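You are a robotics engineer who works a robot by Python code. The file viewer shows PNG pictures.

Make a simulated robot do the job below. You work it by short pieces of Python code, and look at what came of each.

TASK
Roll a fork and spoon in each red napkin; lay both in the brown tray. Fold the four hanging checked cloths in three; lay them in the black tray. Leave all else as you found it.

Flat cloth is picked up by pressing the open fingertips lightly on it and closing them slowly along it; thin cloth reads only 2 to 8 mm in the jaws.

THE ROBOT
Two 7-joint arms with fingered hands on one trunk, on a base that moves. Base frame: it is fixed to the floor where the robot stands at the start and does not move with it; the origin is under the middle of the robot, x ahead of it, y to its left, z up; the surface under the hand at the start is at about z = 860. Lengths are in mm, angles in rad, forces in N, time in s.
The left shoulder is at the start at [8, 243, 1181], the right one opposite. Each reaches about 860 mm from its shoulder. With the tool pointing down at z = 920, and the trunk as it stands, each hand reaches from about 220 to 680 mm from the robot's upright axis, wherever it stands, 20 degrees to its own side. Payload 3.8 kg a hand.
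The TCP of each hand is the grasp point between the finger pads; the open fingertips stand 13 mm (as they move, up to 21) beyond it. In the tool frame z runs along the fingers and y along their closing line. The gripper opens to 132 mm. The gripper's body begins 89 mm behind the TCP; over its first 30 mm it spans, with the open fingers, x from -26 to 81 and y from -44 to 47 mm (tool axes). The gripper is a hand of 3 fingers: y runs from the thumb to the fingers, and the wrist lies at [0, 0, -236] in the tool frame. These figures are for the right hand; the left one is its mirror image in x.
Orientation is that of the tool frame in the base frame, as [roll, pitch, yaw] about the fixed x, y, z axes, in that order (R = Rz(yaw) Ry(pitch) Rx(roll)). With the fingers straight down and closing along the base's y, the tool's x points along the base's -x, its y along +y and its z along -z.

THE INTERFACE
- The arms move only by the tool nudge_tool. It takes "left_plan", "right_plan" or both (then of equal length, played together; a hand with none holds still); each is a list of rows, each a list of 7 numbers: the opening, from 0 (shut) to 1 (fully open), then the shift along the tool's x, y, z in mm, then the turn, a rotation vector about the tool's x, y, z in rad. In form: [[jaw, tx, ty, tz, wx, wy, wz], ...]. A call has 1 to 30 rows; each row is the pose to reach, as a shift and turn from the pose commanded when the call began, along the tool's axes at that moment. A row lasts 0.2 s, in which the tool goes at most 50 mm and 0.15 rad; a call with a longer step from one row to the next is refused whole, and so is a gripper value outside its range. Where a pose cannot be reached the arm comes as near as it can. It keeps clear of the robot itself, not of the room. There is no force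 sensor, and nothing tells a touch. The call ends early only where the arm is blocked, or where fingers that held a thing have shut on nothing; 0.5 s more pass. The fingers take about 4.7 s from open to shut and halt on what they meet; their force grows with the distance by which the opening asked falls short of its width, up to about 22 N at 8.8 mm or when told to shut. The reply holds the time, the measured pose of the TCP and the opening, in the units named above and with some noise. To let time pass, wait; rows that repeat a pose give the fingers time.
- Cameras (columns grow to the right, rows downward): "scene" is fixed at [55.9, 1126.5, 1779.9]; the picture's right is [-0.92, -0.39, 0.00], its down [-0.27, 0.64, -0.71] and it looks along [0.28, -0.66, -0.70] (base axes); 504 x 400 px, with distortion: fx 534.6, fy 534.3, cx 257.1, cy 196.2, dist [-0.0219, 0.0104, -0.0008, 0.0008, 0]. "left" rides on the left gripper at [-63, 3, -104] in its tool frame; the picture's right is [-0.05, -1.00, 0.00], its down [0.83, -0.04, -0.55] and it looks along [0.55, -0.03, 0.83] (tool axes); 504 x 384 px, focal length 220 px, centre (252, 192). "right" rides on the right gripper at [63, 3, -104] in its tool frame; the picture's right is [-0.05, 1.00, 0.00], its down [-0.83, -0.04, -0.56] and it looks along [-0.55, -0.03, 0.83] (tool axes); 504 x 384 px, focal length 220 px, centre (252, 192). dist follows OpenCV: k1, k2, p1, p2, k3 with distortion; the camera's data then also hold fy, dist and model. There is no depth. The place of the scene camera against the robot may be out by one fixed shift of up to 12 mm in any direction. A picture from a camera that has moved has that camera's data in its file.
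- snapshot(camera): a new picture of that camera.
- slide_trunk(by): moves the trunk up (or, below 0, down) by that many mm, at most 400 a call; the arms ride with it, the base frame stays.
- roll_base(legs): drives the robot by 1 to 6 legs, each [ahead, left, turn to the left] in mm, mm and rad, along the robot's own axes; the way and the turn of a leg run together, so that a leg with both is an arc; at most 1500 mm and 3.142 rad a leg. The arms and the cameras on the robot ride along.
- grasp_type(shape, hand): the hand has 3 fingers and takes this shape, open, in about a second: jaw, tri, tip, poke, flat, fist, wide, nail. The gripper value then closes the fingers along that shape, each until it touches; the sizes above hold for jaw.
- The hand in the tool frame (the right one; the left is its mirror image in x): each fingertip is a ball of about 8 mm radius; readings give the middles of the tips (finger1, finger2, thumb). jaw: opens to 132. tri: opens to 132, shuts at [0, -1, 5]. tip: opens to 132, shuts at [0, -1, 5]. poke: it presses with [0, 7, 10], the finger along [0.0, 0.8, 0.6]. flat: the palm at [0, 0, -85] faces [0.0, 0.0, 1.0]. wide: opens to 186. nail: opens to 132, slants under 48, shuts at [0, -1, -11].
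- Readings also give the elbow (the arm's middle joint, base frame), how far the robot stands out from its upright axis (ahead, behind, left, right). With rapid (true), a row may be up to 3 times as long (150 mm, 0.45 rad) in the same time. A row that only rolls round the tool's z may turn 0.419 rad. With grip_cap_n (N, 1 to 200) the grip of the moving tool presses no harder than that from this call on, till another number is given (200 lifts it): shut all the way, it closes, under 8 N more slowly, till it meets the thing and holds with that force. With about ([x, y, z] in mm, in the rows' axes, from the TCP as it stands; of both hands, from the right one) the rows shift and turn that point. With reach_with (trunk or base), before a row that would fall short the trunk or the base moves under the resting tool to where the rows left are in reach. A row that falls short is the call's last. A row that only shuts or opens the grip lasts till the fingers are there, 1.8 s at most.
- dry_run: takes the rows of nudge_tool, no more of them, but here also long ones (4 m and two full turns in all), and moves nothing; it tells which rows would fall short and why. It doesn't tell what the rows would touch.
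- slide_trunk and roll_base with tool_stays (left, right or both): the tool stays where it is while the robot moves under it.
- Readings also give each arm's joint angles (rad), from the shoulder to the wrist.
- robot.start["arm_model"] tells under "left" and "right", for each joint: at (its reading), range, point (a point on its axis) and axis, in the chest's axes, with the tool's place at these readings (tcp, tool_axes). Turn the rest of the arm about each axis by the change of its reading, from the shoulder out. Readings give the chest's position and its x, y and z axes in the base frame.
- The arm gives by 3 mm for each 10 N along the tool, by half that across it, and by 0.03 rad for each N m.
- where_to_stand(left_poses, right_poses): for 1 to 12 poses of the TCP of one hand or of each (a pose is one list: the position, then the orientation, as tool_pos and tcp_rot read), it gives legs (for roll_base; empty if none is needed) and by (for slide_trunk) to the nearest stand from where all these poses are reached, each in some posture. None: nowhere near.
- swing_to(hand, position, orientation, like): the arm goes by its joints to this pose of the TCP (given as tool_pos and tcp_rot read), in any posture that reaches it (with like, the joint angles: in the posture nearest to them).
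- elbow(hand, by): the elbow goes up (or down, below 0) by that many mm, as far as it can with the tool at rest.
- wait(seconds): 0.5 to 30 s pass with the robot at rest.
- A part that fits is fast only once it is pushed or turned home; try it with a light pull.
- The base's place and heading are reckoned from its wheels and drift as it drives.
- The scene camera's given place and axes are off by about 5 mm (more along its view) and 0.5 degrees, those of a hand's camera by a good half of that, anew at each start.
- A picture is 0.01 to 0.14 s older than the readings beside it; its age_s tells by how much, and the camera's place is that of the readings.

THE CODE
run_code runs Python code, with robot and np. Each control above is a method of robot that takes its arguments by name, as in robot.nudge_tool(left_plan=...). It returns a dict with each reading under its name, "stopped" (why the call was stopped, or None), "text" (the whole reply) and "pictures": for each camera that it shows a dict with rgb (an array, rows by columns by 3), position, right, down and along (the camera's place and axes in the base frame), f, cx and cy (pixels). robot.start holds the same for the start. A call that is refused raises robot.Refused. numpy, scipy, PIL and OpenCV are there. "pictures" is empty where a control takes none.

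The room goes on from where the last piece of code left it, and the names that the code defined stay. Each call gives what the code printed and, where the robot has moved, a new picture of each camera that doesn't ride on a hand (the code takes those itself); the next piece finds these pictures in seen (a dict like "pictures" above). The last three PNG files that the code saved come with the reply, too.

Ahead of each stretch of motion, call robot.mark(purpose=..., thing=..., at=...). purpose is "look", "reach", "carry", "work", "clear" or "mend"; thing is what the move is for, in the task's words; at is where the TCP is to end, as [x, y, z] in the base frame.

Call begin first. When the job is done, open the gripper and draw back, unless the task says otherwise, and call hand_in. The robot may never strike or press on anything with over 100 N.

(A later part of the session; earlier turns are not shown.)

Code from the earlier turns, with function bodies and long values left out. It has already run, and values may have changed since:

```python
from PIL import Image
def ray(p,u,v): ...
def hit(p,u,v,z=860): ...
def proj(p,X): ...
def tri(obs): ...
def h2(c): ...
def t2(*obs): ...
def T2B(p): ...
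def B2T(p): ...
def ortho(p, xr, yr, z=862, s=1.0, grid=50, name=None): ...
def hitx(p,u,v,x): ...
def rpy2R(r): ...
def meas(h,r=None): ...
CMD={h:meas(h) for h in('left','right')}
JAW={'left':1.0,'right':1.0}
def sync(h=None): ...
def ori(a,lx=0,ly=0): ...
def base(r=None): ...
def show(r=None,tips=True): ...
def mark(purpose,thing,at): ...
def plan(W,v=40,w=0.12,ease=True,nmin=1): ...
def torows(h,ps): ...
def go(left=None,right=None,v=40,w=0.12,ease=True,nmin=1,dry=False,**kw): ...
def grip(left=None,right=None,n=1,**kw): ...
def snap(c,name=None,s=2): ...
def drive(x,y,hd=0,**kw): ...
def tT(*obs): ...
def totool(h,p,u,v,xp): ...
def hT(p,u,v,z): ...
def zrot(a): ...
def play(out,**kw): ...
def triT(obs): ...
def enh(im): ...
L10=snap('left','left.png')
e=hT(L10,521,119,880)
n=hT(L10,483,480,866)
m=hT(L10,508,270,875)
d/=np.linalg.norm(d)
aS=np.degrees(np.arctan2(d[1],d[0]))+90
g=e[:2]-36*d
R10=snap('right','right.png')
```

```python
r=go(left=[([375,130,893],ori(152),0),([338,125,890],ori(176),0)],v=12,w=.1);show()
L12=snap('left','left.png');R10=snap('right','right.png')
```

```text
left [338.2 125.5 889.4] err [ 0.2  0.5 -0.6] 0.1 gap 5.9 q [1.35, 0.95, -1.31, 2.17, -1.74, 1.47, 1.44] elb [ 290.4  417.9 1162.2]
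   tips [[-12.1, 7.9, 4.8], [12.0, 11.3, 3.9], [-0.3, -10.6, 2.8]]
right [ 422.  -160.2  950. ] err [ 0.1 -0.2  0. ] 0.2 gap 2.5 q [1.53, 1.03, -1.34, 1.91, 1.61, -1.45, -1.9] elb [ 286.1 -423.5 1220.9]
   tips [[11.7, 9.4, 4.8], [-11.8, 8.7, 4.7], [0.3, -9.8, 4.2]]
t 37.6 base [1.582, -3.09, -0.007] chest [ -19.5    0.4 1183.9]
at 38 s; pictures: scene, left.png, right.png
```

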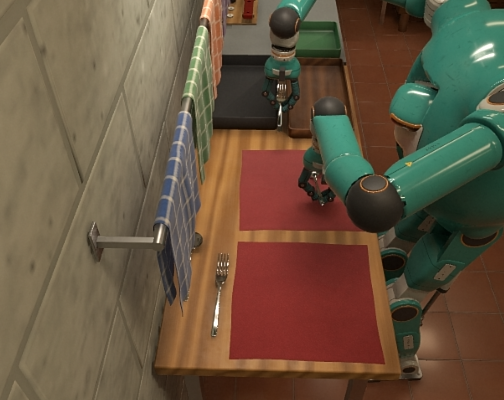

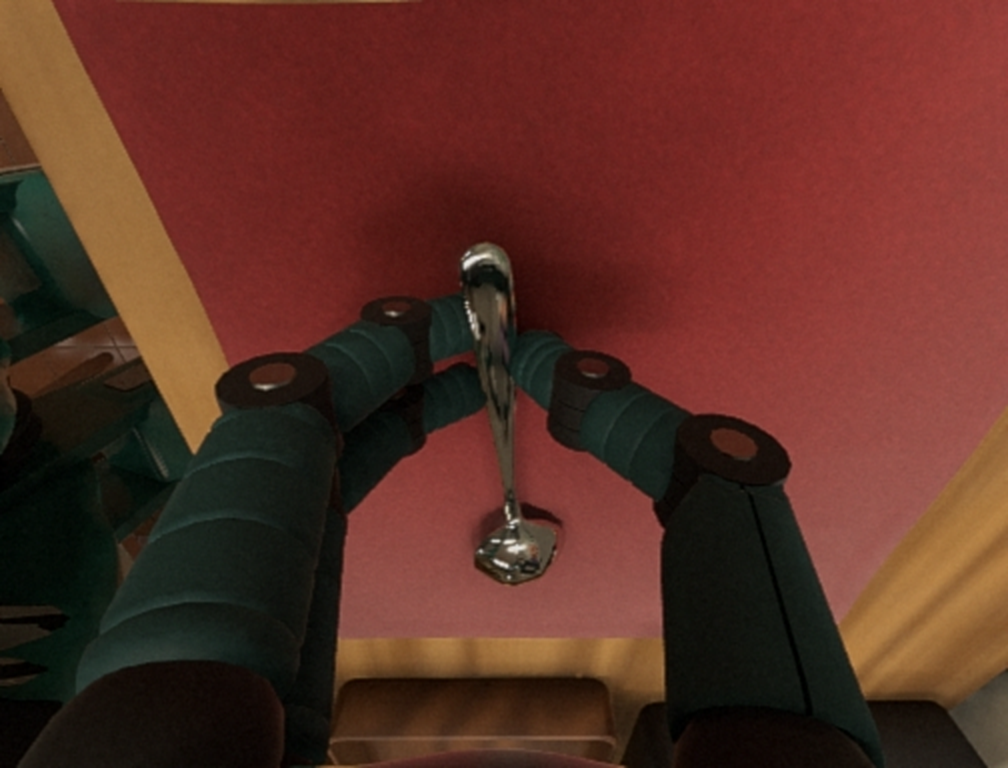

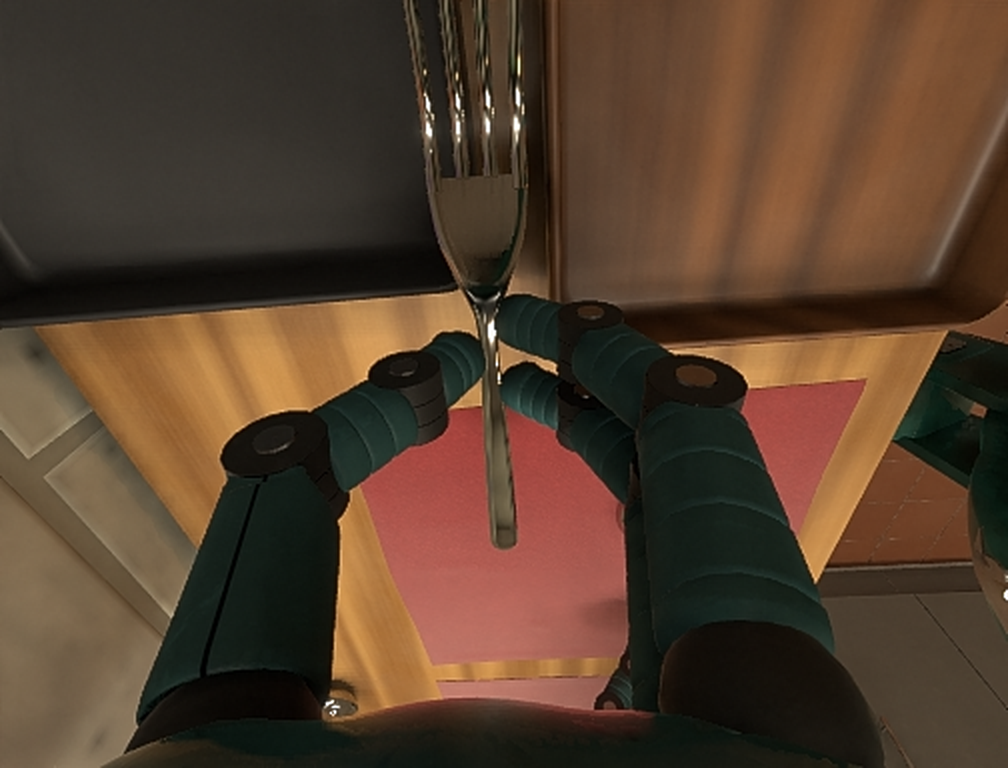

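```python
r=go(left=[([338,125,902],ori(176,0,18),0)],v=8,w=.07);show()
L13=snap('left','left.png');S13=snap('scene')
Image.fromarray(np.hstack([np.array(Image.fromarray(q['rgb'][225:305,220:300]).resize((640,640),Image.BICUBIC)) for q in (L12,L13)])).save('a.png')
```

```text
left [337.7 125.1 901.6] err [-0.3  0.1 -0.4] 0.4 gap 0.0 q [1.18, 1.16, -1.17, 2.24, -1.68, 1.18, 1.24] elb [ 237.8  478.2 1159.1]
   tips [[-11.8, 4.5, 4.6], [11.2, 5.2, 5.3], [0.0, -3.7, 3.7]]
right [ 422.  -160.2  950. ] err [ 0.1 -0.2  0. ] 0.2 gap 2.5 q [1.53, 1.03, -1.34, 1.91, 1.61, -1.45, -1.9] elb [ 286.1 -423.5 1220.9]
   tips [[11.7, 9.4, 4.8], [-11.8, 8.7, 4.7], [0.3, -9.8, 4.2]]
t 39.1 base [1.582, -3.09, -0.007] chest [ -19.5    0.4 1183.9]
at 39 s; pictures: scene, left.png, a.png
```

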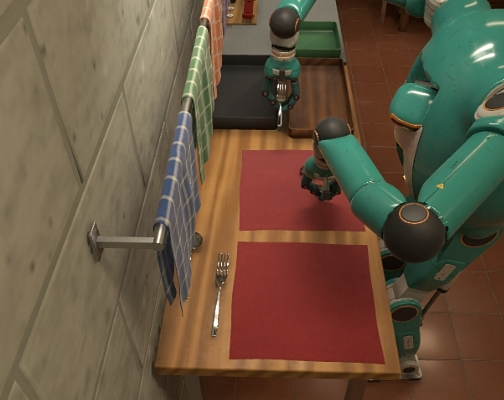

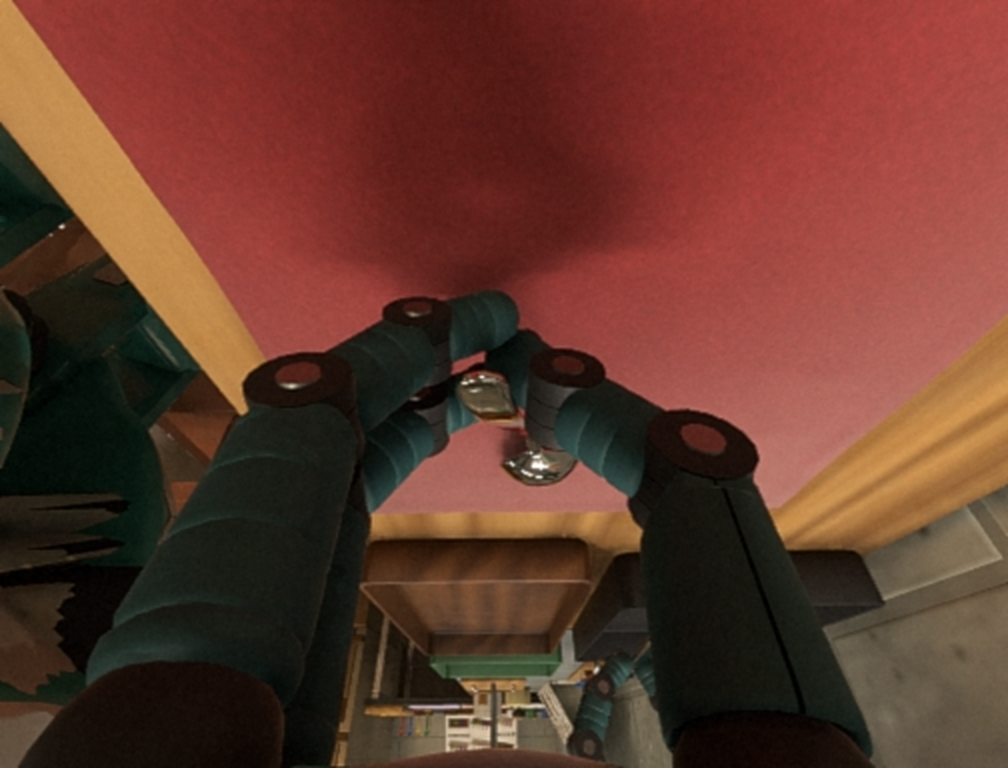

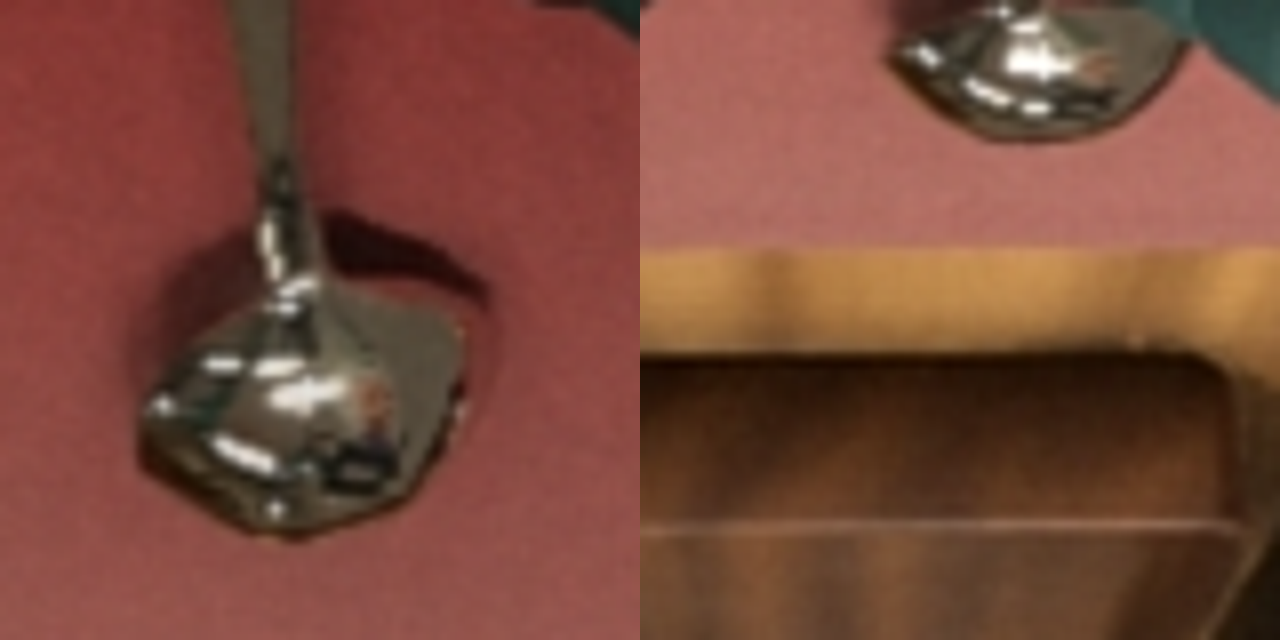

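```python
print(hT(L13,540,462,873))
r=go(left=[([340,128,880],ori(178,0,10),0)],v=8,w=.07)
r=grip(left=.2)
mark('clear','spoon',[300,215,930])
r=go(left=[([340,150,888],ori(180,0,6),.25),([330,195,925],ori(180,0,5),.3)],v=[15,25]);show()
L14=snap('left','left.png');S14=snap('scene')
ortho(L14,(200,560),(-120,240),z=868,s=2.5,grid=20,name='a.png');
```

```text
[354.4  17.2 873. ]
left [329.5 195.3 924.3] err [-0.5  0.3 -0.7] 0.2 gap 39.1 q [1.28, 1.28, -1.2, 2.3, -1.62, 1.36, 1.3] elb [ 222.6  493.9 1198. ]
   tips [[-12.0, 28.5, 5.0], [12.2, 27.1, 4.6], [-0.3, -29.0, 4.2]]
right [ 422.1 -160.4  949.8] err [ 0.2 -0.3 -0.2] 0.2 gap 2.5 q [1.53, 1.03, -1.34, 1.91, 1.61, -1.45, -1.9] elb [ 286.2 -423.5 1220. ]
   tips [[11.7, 9.4, 4.8], [-11.8, 8.7, 4.7], [0.3, -9.8, 4.2]]
t 42.5 base [1.582, -3.09, -0.007] chest [ -18.9    0.3 1183.5]
at 43 s; pictures: scene, left.png, a.png
```

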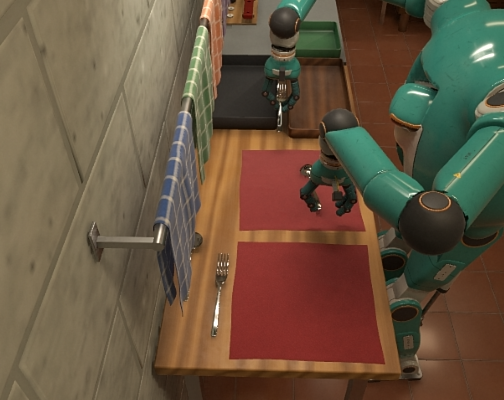

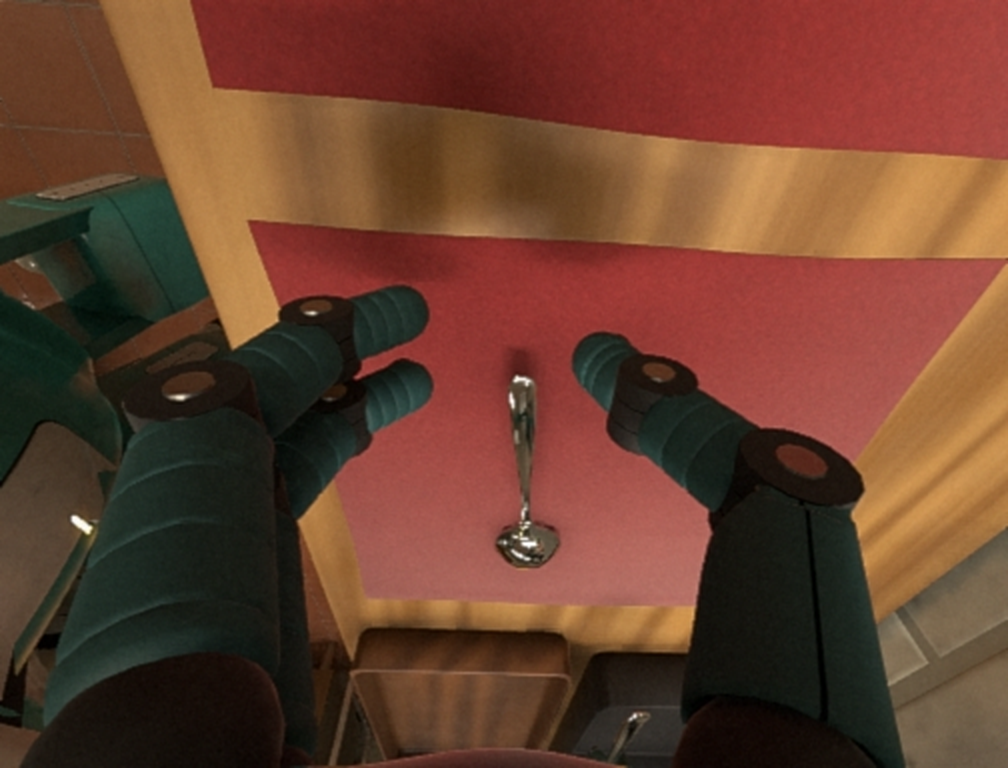

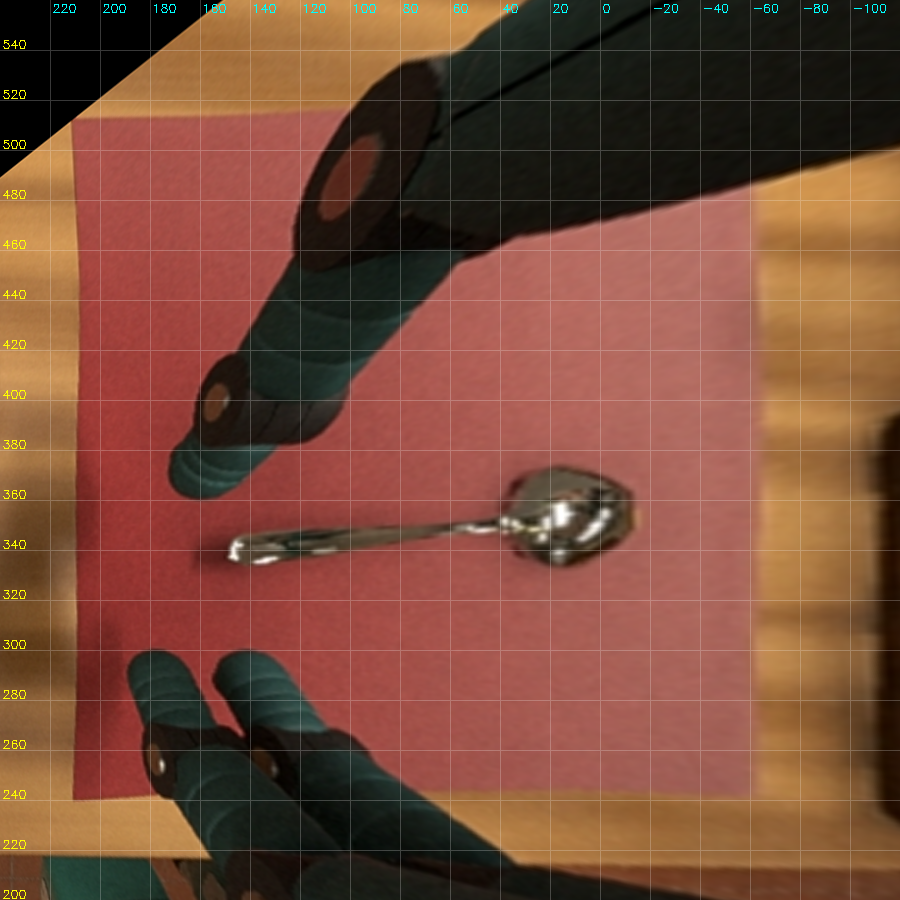

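```python
mark('carry','fork',[335,37,881])
r=go(right=[([380,-60,940],ori(182),0),([338,30,905],ori(185),0),([335,37,881],ori(185),0)],v=[30,25,9]);show()
R15=snap('right','a.png')
mark('clear','fork',[335,20,920])
r=grip(right=.12)
r=go(right=[([335,37,905],None,.14),([300,-10,925],ori(180),.3)],v=[12,25]);show()
R15=snap('right','right.png');L15=snap('left','left.png')
```

```text
left [329.9 195.3 924.6] err [-0.1  0.3 -0.4] 0.1 gap 39.1 q [1.28, 1.28, -1.2, 2.29, -1.62, 1.37, 1.3] elb [ 223.4  492.7 1198. ]
   tips [[-12.0, 28.5, 5.0], [12.2, 27.1, 4.6], [-0.3, -29.0, 4.2]]
right [336.   36.6 881.3] err [ 1.  -0.4  0.3] 0.2 gap 2.2 q [1.56, 0.46, -1.44, 1.84, 1.45, -1.42, -1.53] elb [ 343.5 -258.1 1167.9]
   tips [[12.0, 7.3, 4.3], [-12.2, 7.1, 4.9], [-0.7, -8.2, 3.0]]
t 45.4 base [1.618, -2.997, -0.005] chest [ -19.5    0.3 1184. ]
left [329.8 195.3 924.6] err [-0.2  0.3 -0.4] 0.1 gap 39.1 q [1.28, 1.28, -1.2, 2.29, -1.62, 1.37, 1.3] elb [ 223.4  492.7 1198. ]
   tips [[-12.0, 28.5, 5.0], [12.2, 27.1, 4.6], [-0.3, -29.0, 4.2]]
right [300.2 -10.  925.3] err [ 0.2 -0.   0.3] 0.3 gap 38.5 q [1.6, 0.62, -1.39, 2.1, 1.51, -1.46, -1.34] elb [ 339.2 -304.7 1197. ]
   tips [[11.6, 26.8, 6.0], [-11.8, 27.3, 5.5], [0.2, -29.0, 4.1]]
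t 48.5 base [1.618, -2.997, -0.005] chest [ -19.6    0.4 1184. ]
at 48 s; pictures: scene, a.png, right.png, left.png
```

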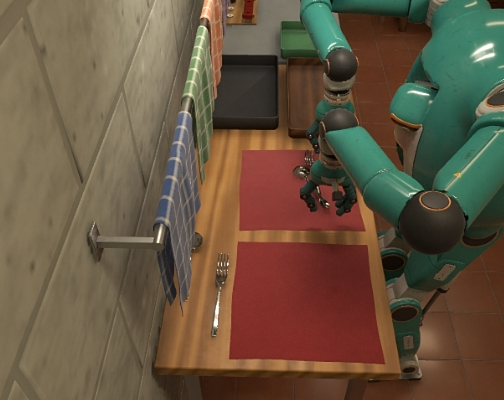

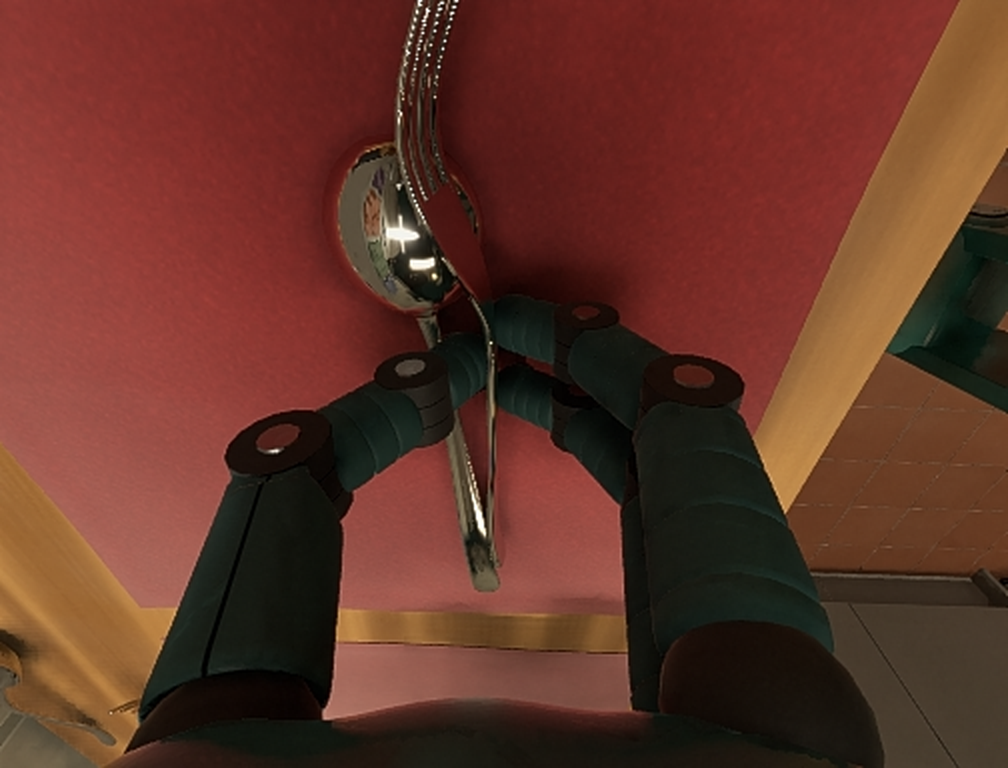

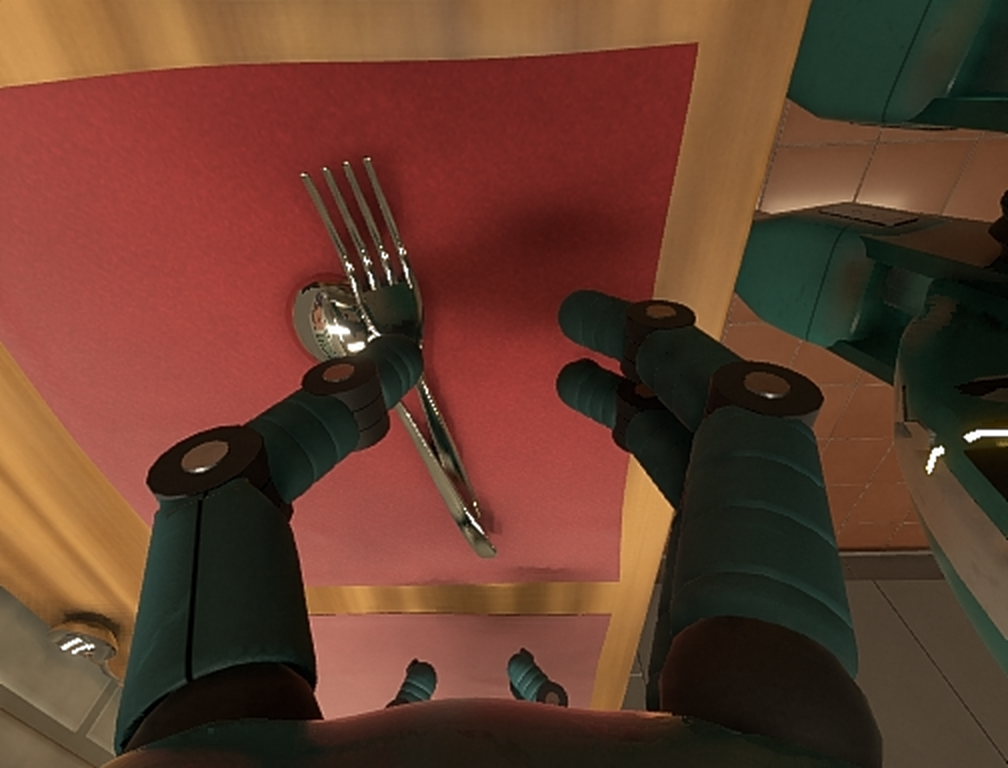

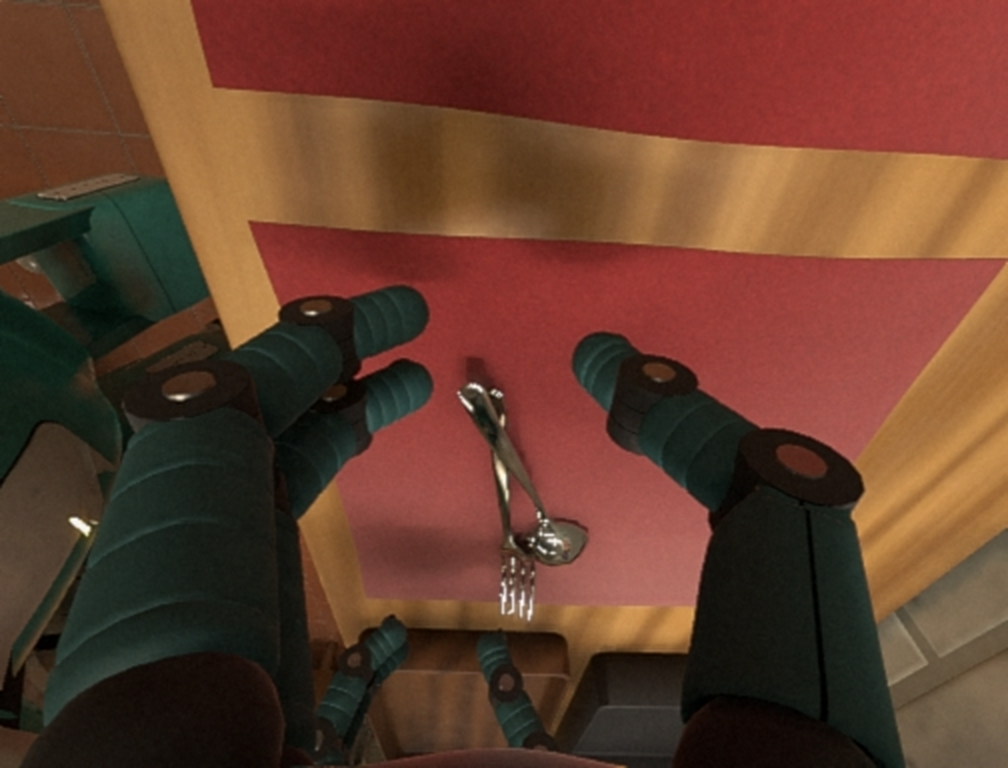

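```python
a=ortho(L15,(200,440),(-120,240),z=868,s=2.5,grid=20);b=ortho(R15,(200,440),(-120,240),z=868,s=2.5,grid=20)
Image.fromarray(np.vstack([a,b])).save('a.png')
print('tine',tT((R15,367,158),(L15,501,612)),tT((R15,303,175),(L15,532,616)))
print('spoon end',tT((R15,487,556),(L15,466,390)))
print('corners',tT((R15,698,43),(L15,365,597)),tT((R15,619,581),(L15,249,222)))
```

```text
tine (array([341.3, -57.3, 878. ]), [0.6, 0.6]) (array([362.2, -54.1, 881.3]), [0.4, 0.4])
spoon end (array([318.2, 145.8, 876.6]), [2.2, 2.2])
corners (array([237.5, -81. , 858.2]), [1.2, 1.2]) (array([235.7, 206.3, 856.9]), [1.2, 1.2])
at 48 s; pictures: a.png
```

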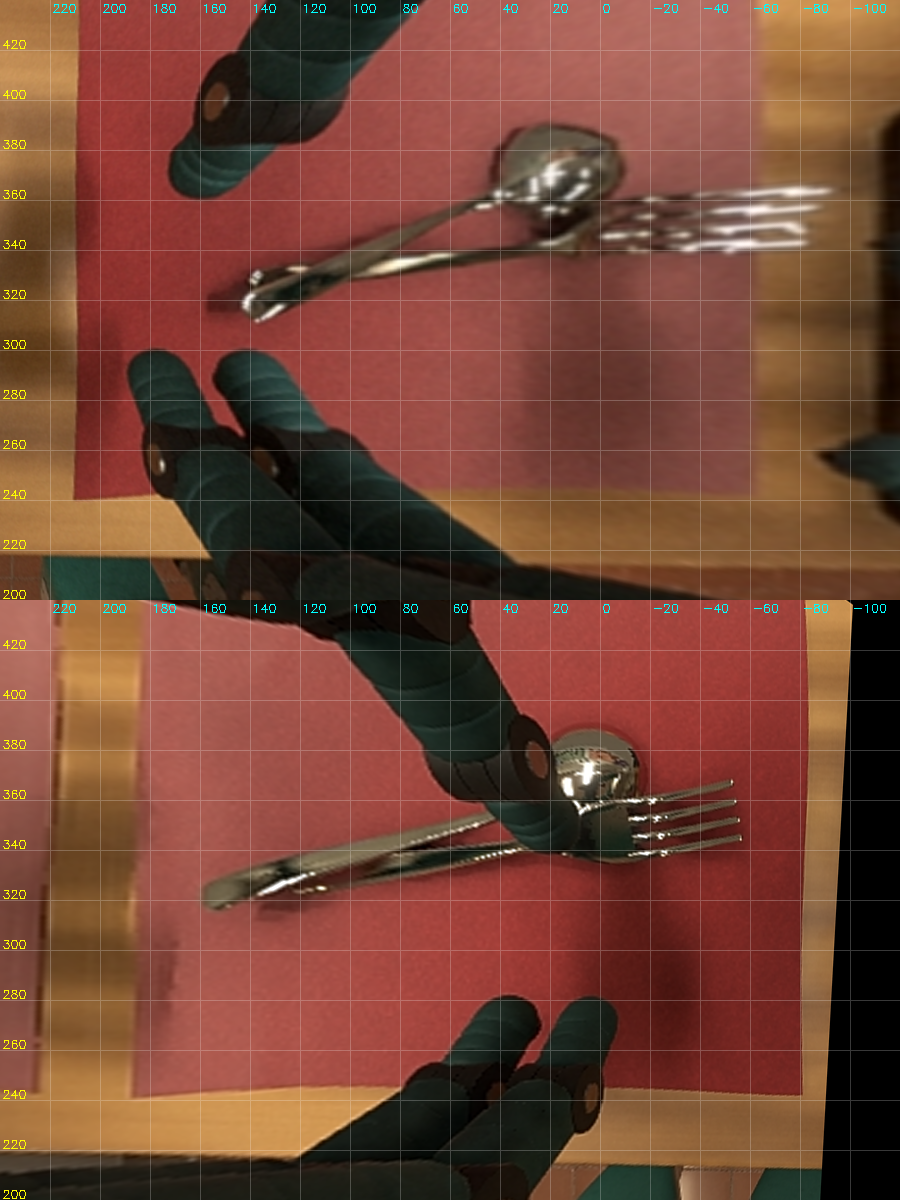

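```python
mark('reach','red napkin',[263,155,875])
go(left=[([275,160,905],ori(180),.29),([263,155,886],None,.29),([263,155,875],None,.29)],right=[([272,-28,905],ori(180),.29),([263,-30,886],None,.29),([263,-30,875],None,.29)],v=[25,15,6]);show()
def pinch(dl=(0,0,0),dr=(0,0,0),n=10,j=0,cap=20,hands=('left','right')):
    out={}
    for h,d in(('left',dl),('right',dr)):
        if h in hands:
            p,R=CMD[h];out[h]=[(p+np.array(d,float)*(i+1)/n,R,JAW[h]+(j-JAW[h])*(i+1)/n) for i in range(n)]
            out[h].append(out[h][-1])
    return play(out,grip_cap_n=cap)
La=snap('left');Ra=snap('right')
def two(name='a.png',s=1.5):
    a=snap('left');b=snap('right');Image.fromarray(np.hstack([a['rgb'],b['rgb']])).resize((int(1008*s),int(384*s)),Image.LANCZOS).save(name);return a,b
two('a.png');
```

```text
left [263.  155.3 874.5] err [ 0.   0.3 -0.5] 0.1 gap 38.7 q [1.23, 1.05, -1.33, 2.44, -1.87, 1.47, 1.66] elb [ 261.8  451.5 1149. ]
   tips [[-11.8, 26.7, 4.3], [12.2, 27.1, 4.6], [-0.3, -29.0, 4.2]]
right [263.4 -30.3 874.9] err [ 0.4 -0.3 -0.1] 0.0 gap 38.0 q [1.5, 0.63, -1.48, 2.22, 1.35, -1.42, -1.23] elb [ 333.8 -315.5 1163.3]
   tips [[11.9, 26.5, 4.5], [-11.5, 27.1, 5.1], [-0.3, -28.4, 3.7]]
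t 50.5 base [1.582, -3.09, -0.005] chest [ -19.7    0.3 1184. ]
at 51 s; pictures: scene, a.png
```

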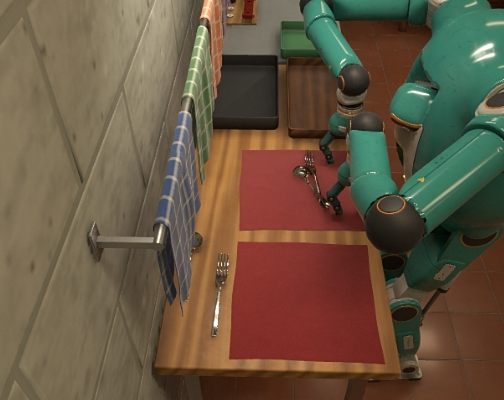

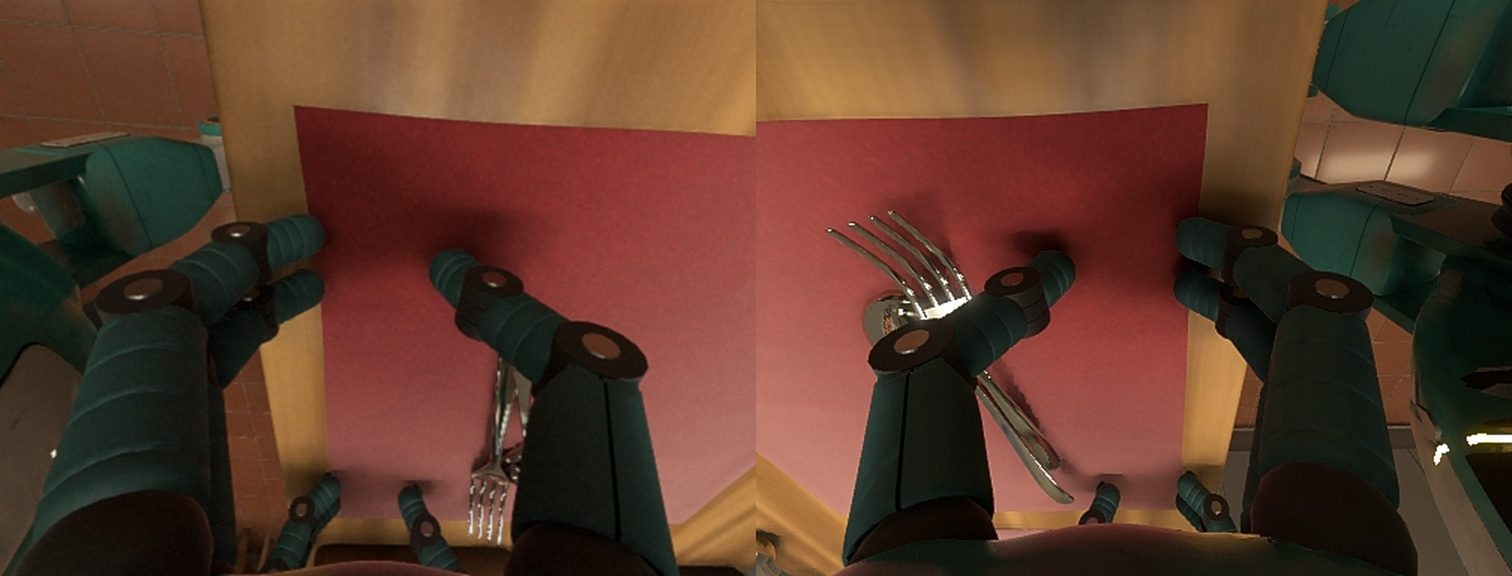

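```python
go(left=[([263,155,871],None,None)],right=[([263,-30,872],None,None)],v=3);show()
```

```text
left [262.6 155.3 871.4] err [-0.4  0.3  0.4] 0.1 gap 38.9 q [1.23, 1.05, -1.33, 2.44, -1.88, 1.47, 1.66] elb [ 260.8  451.9 1146. ]
   tips [[-11.8, 26.7, 4.3], [12.2, 27.1, 4.6], [-0.3, -29.0, 4.2]]
right [262.7 -30.  874.6] err [-0.3 -0.   2.6] 0.1 gap 38.2 q [1.5, 0.63, -1.48, 2.22, 1.35, -1.42, -1.23] elb [ 333.8 -315.5 1163.3]
   tips [[11.9, 26.5, 4.5], [-11.5, 27.1, 5.1], [-0.3, -28.4, 3.7]]
t 51.3 base [1.582, -3.09, -0.007] chest [ -19.9    0.1 1183.9]
at 51 s; pictures: scene
```

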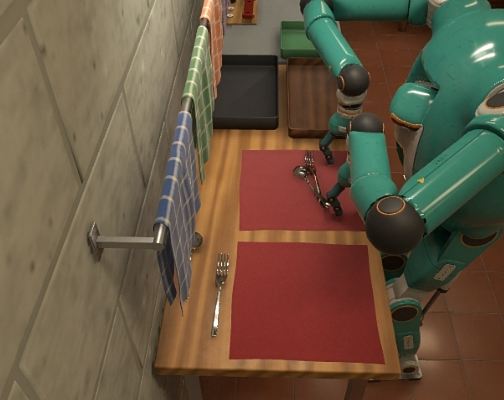

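```python
mark('work','red napkin',[271,155,871])
pinch((6,0,-.7),(6,0,1.0),n=9);show();two('a.png');
```

```text
STOPPED stopped in row 1 (left hand): the held thing left the tool; the commanded pose is now the measured one
clock: 52.9
left_tool_pos: [188.9, 240.6, 871.7]
left_tcp_rot: [-3.14, 0.0, -1.197]
left_finger_gap: 33.8
left_shape: jaw
left_fingertips: [[-11.5, 25.0, 5.3], [12.0, 24.9, 5.3], [0.1, -26.0, 3.7]]
left_joint angles: [1.229, 1.049, -1.332, 2.44, -1.874, 1.471, 1.66]
left_elbow: [78.9, 515.9, 1146.3]
right_tool_pos: [257.2, 69.1, 875.0]
right_tcp_rot: [3.14, 0.0, -1.199]
right_finger_gap: 35.3
right_shape: jaw
right_fingertips: [[12.2, 25.5, 6.2], [-11.5, 27.1, 5.1], [0.6, -25.5, 3.9]]
right_joint angles: [1.499, 0.627, -1.482, 2.215, 1.351, -1.417, -1.234]
right_elbow: [425.9, -172.0, 1163.3]
left joints allow a turn about the tool's z of: [4.712, -1.396]
right joints allow a turn about the tool's z of: [4.363, -1.745]
trunk travel left (down, up): [-482.0, -1.0]
robot x, y, heading: [2.6, -2.3, 0.369]
stands out: [400.0, 280.0, 520.0, 380.0]
chest position: [-18.3, -6.9, 1183.8]
chest axes: [[0.9255, 0.3599, -0.1176], [-0.3624, 0.932, 0.0], [0.1096, 0.0426, 0.9931]]
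stopped in row 1 (left hand): the held thing left the tool; the commanded pose is now the measured one
STOPPED stopped in row 1 (left hand): the held thing left the tool; the commanded pose is now the measured one
left [263.7 155.1 871.7] err [0. 0. 0.] 0.0 gap 33.8 q [1.23, 1.05, -1.33, 2.44, -1.87, 1.47, 1.66] elb [ 261.7  451.5 1146.3]
   tips [[-11.5, 25.0, 5.3], [12.0, 24.9, 5.3], [0.1, -26.0, 3.7]]
right [264.7 -29.5 875. ] err [0. 0. 0.] 0.0 gap 35.3 q [1.5, 0.63, -1.48, 2.21, 1.35, -1.42, -1.23] elb [ 333.8 -315.5 1163.3]
   tips [[12.2, 25.5, 6.2], [-11.5, 27.1, 5.1], [0.6, -25.5, 3.9]]
t 52.9 base [1.582, -3.09, -0.005] chest [ -19.6    0.3 1183.8]
at 53 s; pictures: scene, a.png
```

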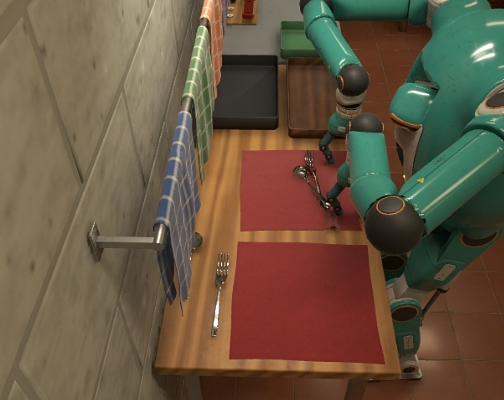

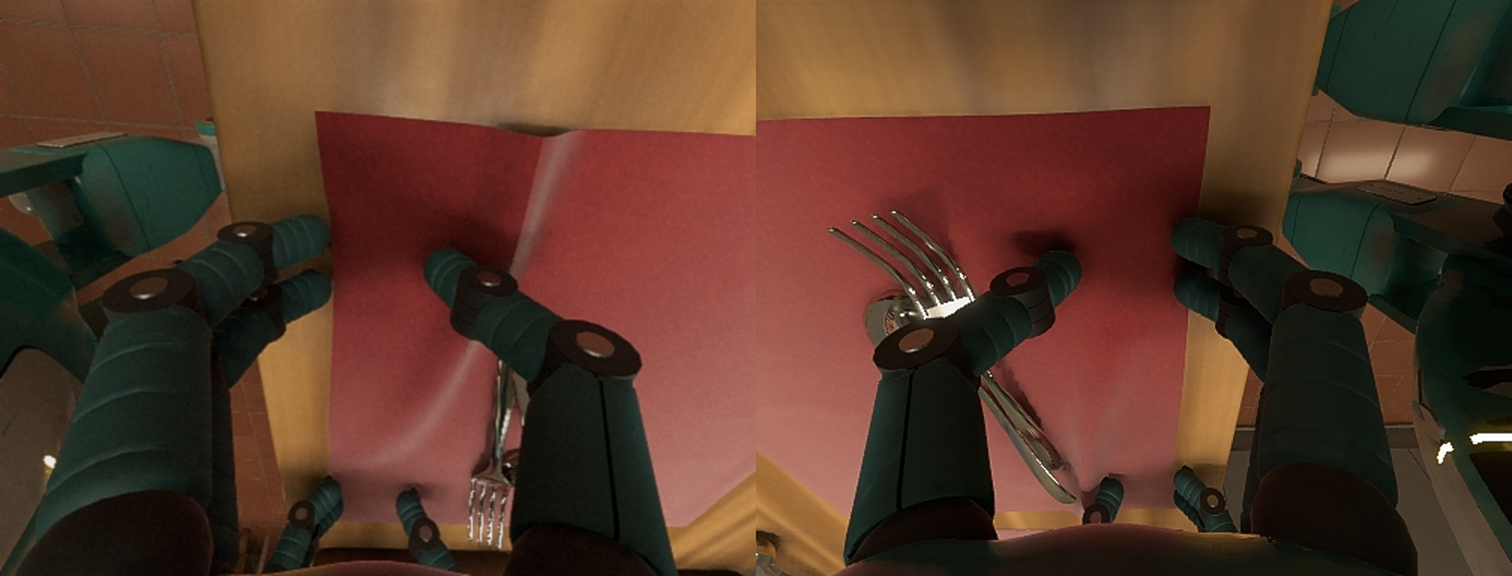

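```python
JAW['left']=.255;JAW['right']=.265
go(left=[([265,155,869.5],ori(180,1.5),None)],right=[([264,-30,872.5],ori(180,1.5),None)],v=3);show()
pinch((2,0,0),(2,0,0),n=4,j=.13);show();two('a.png');
```

```text
left [265.5 155.  871.5] err [0.5 0.  2. ] 0.2 gap 34.7 q [1.23, 1.05, -1.33, 2.42, -1.84, 1.47, 1.63] elb [ 261.8  451.7 1146.8]
   tips [[-11.5, 25.0, 5.3], [12.3, 26.1, 4.9], [-0.1, -26.0, 2.9]]
right [264.3 -29.8 874.7] err [0.3 0.2 2.2] 0.4 gap 35.5 q [1.49, 0.63, -1.48, 2.2, 1.37, -1.41, -1.25] elb [ 332.9 -317.7 1162.9]
   tips [[11.5, 26.7, 4.6], [-11.9, 26.8, 6.1], [0.6, -25.5, 3.9]]
t 53.6 base [1.488, -3.054, -0.005] chest [ -20.     0.3 1183.9]
left [267.1 155.  871.4] err [0.1 0.  1.9] 0.1 gap 15.5 q [1.23, 1.05, -1.32, 2.41, -1.84, 1.46, 1.62] elb [ 261.8  451.7 1146.8]
   tips [[-12.6, 16.4, 4.8], [12.4, 16.2, 5.3], [-0.2, -15.1, 3.2]]
right [265.4 -30.4 874.2] err [-0.6 -0.4  1.7] 0.5 gap 17.5 q [1.49, 0.63, -1.48, 2.2, 1.37, -1.41, -1.25] elb [ 332.9 -317.7 1162.9]
   tips [[12.1, 16.3, 4.6], [-12.0, 16.5, 4.9], [0.1, -17.1, 4.1]]
t 56.0 base [1.488, -3.054, -0.005] chest [ -19.9    0.2 1183.9]
at 56 s; pictures: scene, a.png
```

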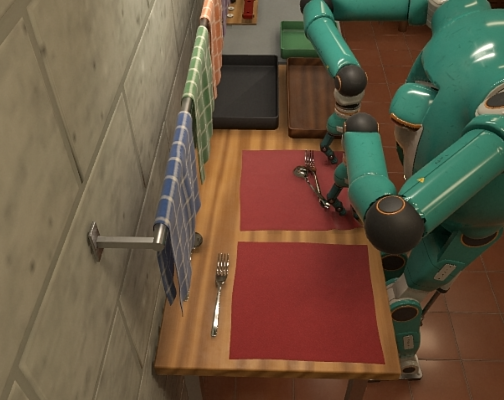

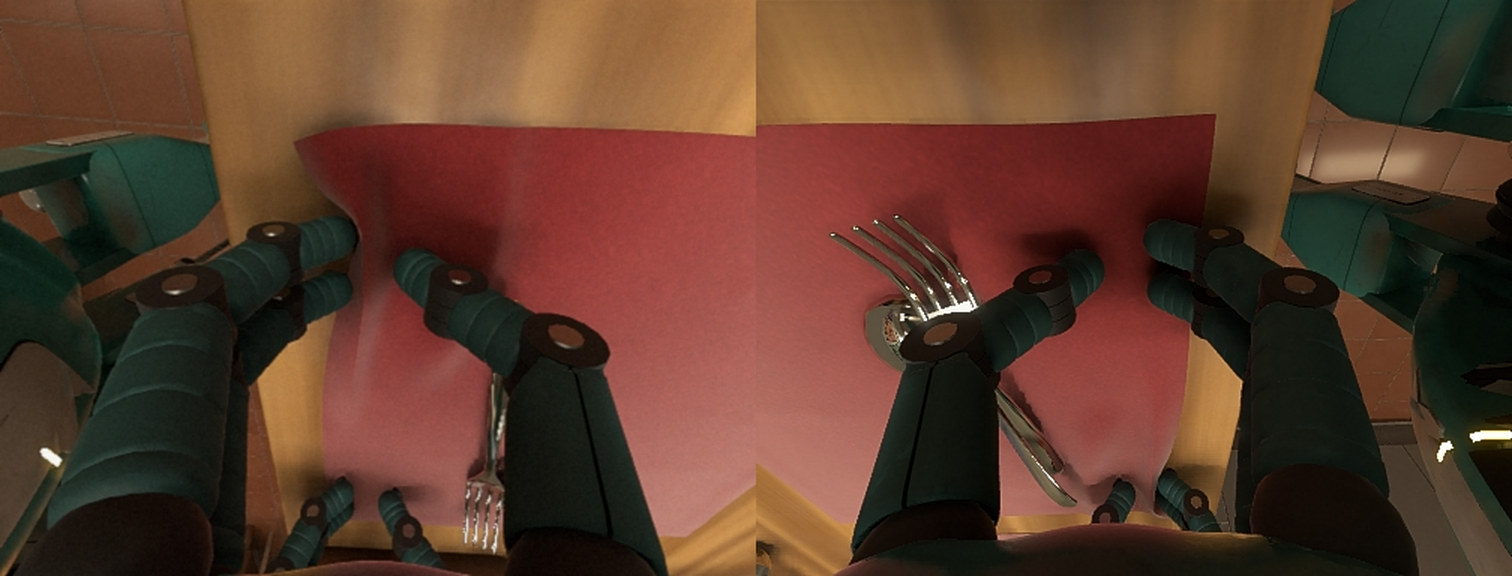

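```python
mark('mend','red napkin',[271,-30,873])
go(left=[([268,155,870],None,.06),([269,155,870],None,0),([269,155,870.5],None,0)],right=[([267,-30,880],ori(180,.5),.25),([270,-30,880],None,.42),([270,-30,877],None,.42)],v=3,nmin=7,grip_cap_n=20)
go(right=[([270,-30,872],None,.42)],v=3);show();two('a.png');
```

```text
left [269.3 154.9 871. ] err [ 0.3 -0.1  0.5] 0.1 gap 6.3 q [1.23, 1.05, -1.32, 2.4, -1.84, 1.46, 1.62] elb [ 262.3  450.3 1146.9]
   tips [[-12.2, 6.3, 2.8], [12.8, 5.1, 2.8], [0.7, -6.7, 1.1]]
right [269.3 -29.6 874.2] err [-0.7  0.4  2.2] 0.1 gap 54.9 q [1.5, 0.63, -1.48, 2.19, 1.36, -1.41, -1.26] elb [ 333.2 -317.3 1162.9]
   tips [[12.2, 36.5, 5.0], [-12.3, 36.3, 5.0], [0.4, -35.8, 4.3]]
t 59.6 base [1.582, -3.09, -0.007] chest [ -19.8    0.1 1183.9]
at 60 s; pictures: scene, a.png
```

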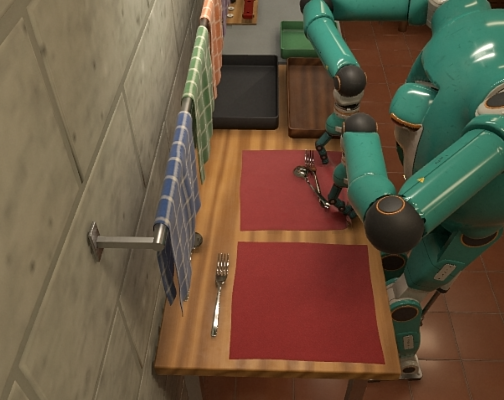

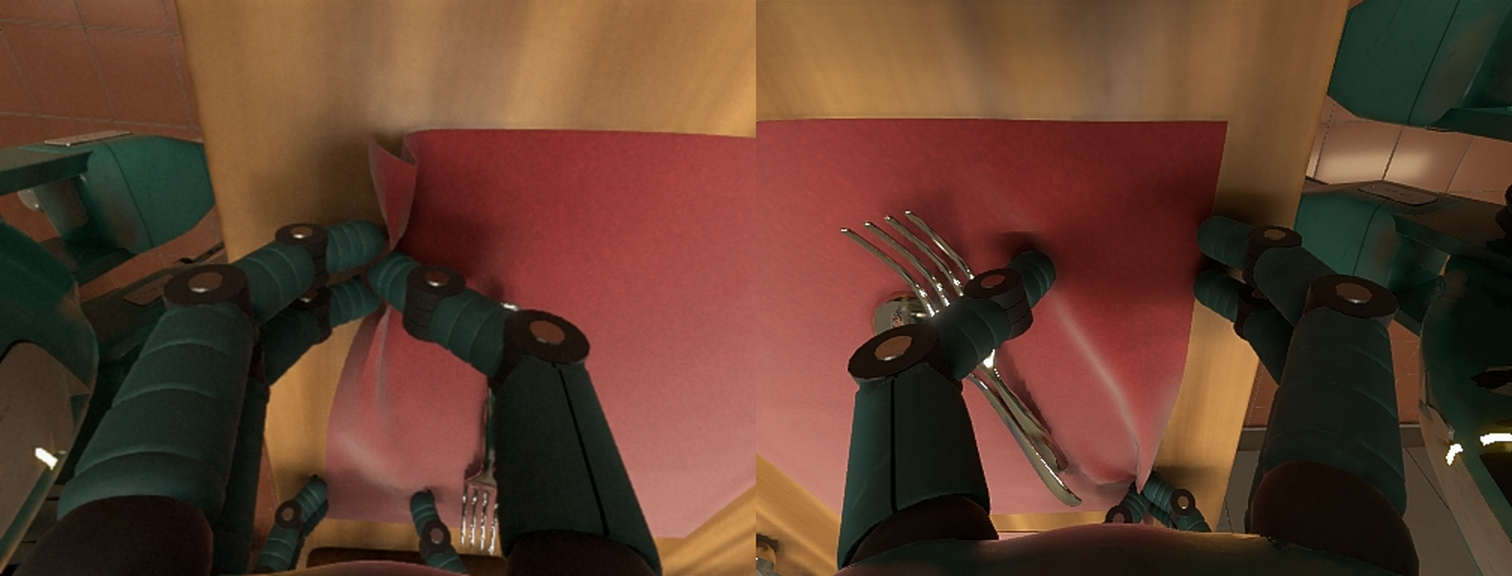

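```python
mark('work','red napkin',[280,-30,873])
pinch(dr=(5,0,0),n=6,j=.21,hands=('right',));show();two('b.png')
pinch(dr=(5,0,.5),n=6,j=0,hands=('right',));show();two('a.png');
```

```text
STOPPED stopped in row 7 (right hand): the held thing left the tool; the commanded pose is now the measured one
clock: 62.7
left_tool_pos: [194.2, 242.4, 870.9]
left_tcp_rot: [3.117, 0.0, -1.197]
left_finger_gap: 6.3
left_shape: jaw
left_fingertips: [[-12.2, 6.3, 2.8], [12.8, 5.1, 2.8], [0.7, -6.7, 1.1]]
left_joint angles: [1.23, 1.047, -1.325, 2.402, -1.836, 1.464, 1.621]
left_elbow: [79.9, 516.0, 1146.9]
right_tool_pos: [267.9, 72.8, 874.6]
right_tcp_rot: [3.14, 0.0, -1.197]
right_finger_gap: 30.2
right_shape: jaw
right_fingertips: [[11.6, 24.1, 5.9], [-12.1, 23.2, 6.0], [0.0, -26.3, 5.2]]
right_joint angles: [1.499, 0.635, -1.478, 2.183, 1.361, -1.41, -1.276]
right_elbow: [427.1, -174.9, 1164.1]
right joints allow a turn about the tool's z of: [4.363, -1.745]
trunk travel left (down, up): [-482.0, -1.0]
robot x, y, heading: [2.6, -2.3, 0.369]
stands out: [400.0, 280.0, 520.0, 380.0]
chest position: [-18.1, -6.9, 1183.8]
chest axes: [[0.9255, 0.3599, -0.118], [-0.3624, 0.932, 0.0], [0.1099, 0.0428, 0.993]]
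stopped in row 7 (right hand): the held thing left the tool; the commanded pose is now the measured one
STOPPED stopped in row 7 (right hand): the held thing left the tool; the commanded pose is now the measured one
left [269.3 154.8 870.9] err [0. 0. 0.] 0.0 gap 6.3 q [1.23, 1.05, -1.32, 2.4, -1.84, 1.46, 1.62] elb [ 262.7  451.3 1146.9]
   tips [[-12.2, 6.3, 2.8], [12.8, 5.1, 2.8], [0.7, -6.7, 1.1]]
right [276.  -30.  874.6] err [0. 0. 0.] 0.0 gap 30.2 q [1.5, 0.64, -1.48, 2.18, 1.36, -1.41, -1.28] elb [ 333.8 -318.7 1164.1]
   tips [[11.6, 24.1, 5.9], [-12.1, 23.2, 6.0], [0.0, -26.3, 5.2]]
t 62.7 base [1.582, -3.09, -0.005] chest [ -19.4    0.2 1183.8]
left [269.3 154.9 871. ] err [0.  0.1 0.1] 0.0 gap 6.3 q [1.23, 1.05, -1.32, 2.4, -1.84, 1.46, 1.62] elb [ 262.7  451.3 1146.9]
   tips [[-12.2, 6.3, 2.8], [12.8, 5.1, 2.8], [0.7, -6.7, 1.1]]
right [280.4 -30.  875.4] err [-0.6 -0.   0.3] 0.4 gap 29.0 q [1.5, 0.64, -1.48, 2.18, 1.36, -1.41, -1.28] elb [ 333.5 -318.9 1166. ]
   tips [[12.6, 22.0, 6.1], [-12.2, 22.0, 5.3], [0.2, -23.7, 4.8]]
t 93.0 base [1.582, -3.09, -0.005] chest [ -19.6    0.3 1183.8]
at 93 s; pictures: scene, b.png, a.png
```

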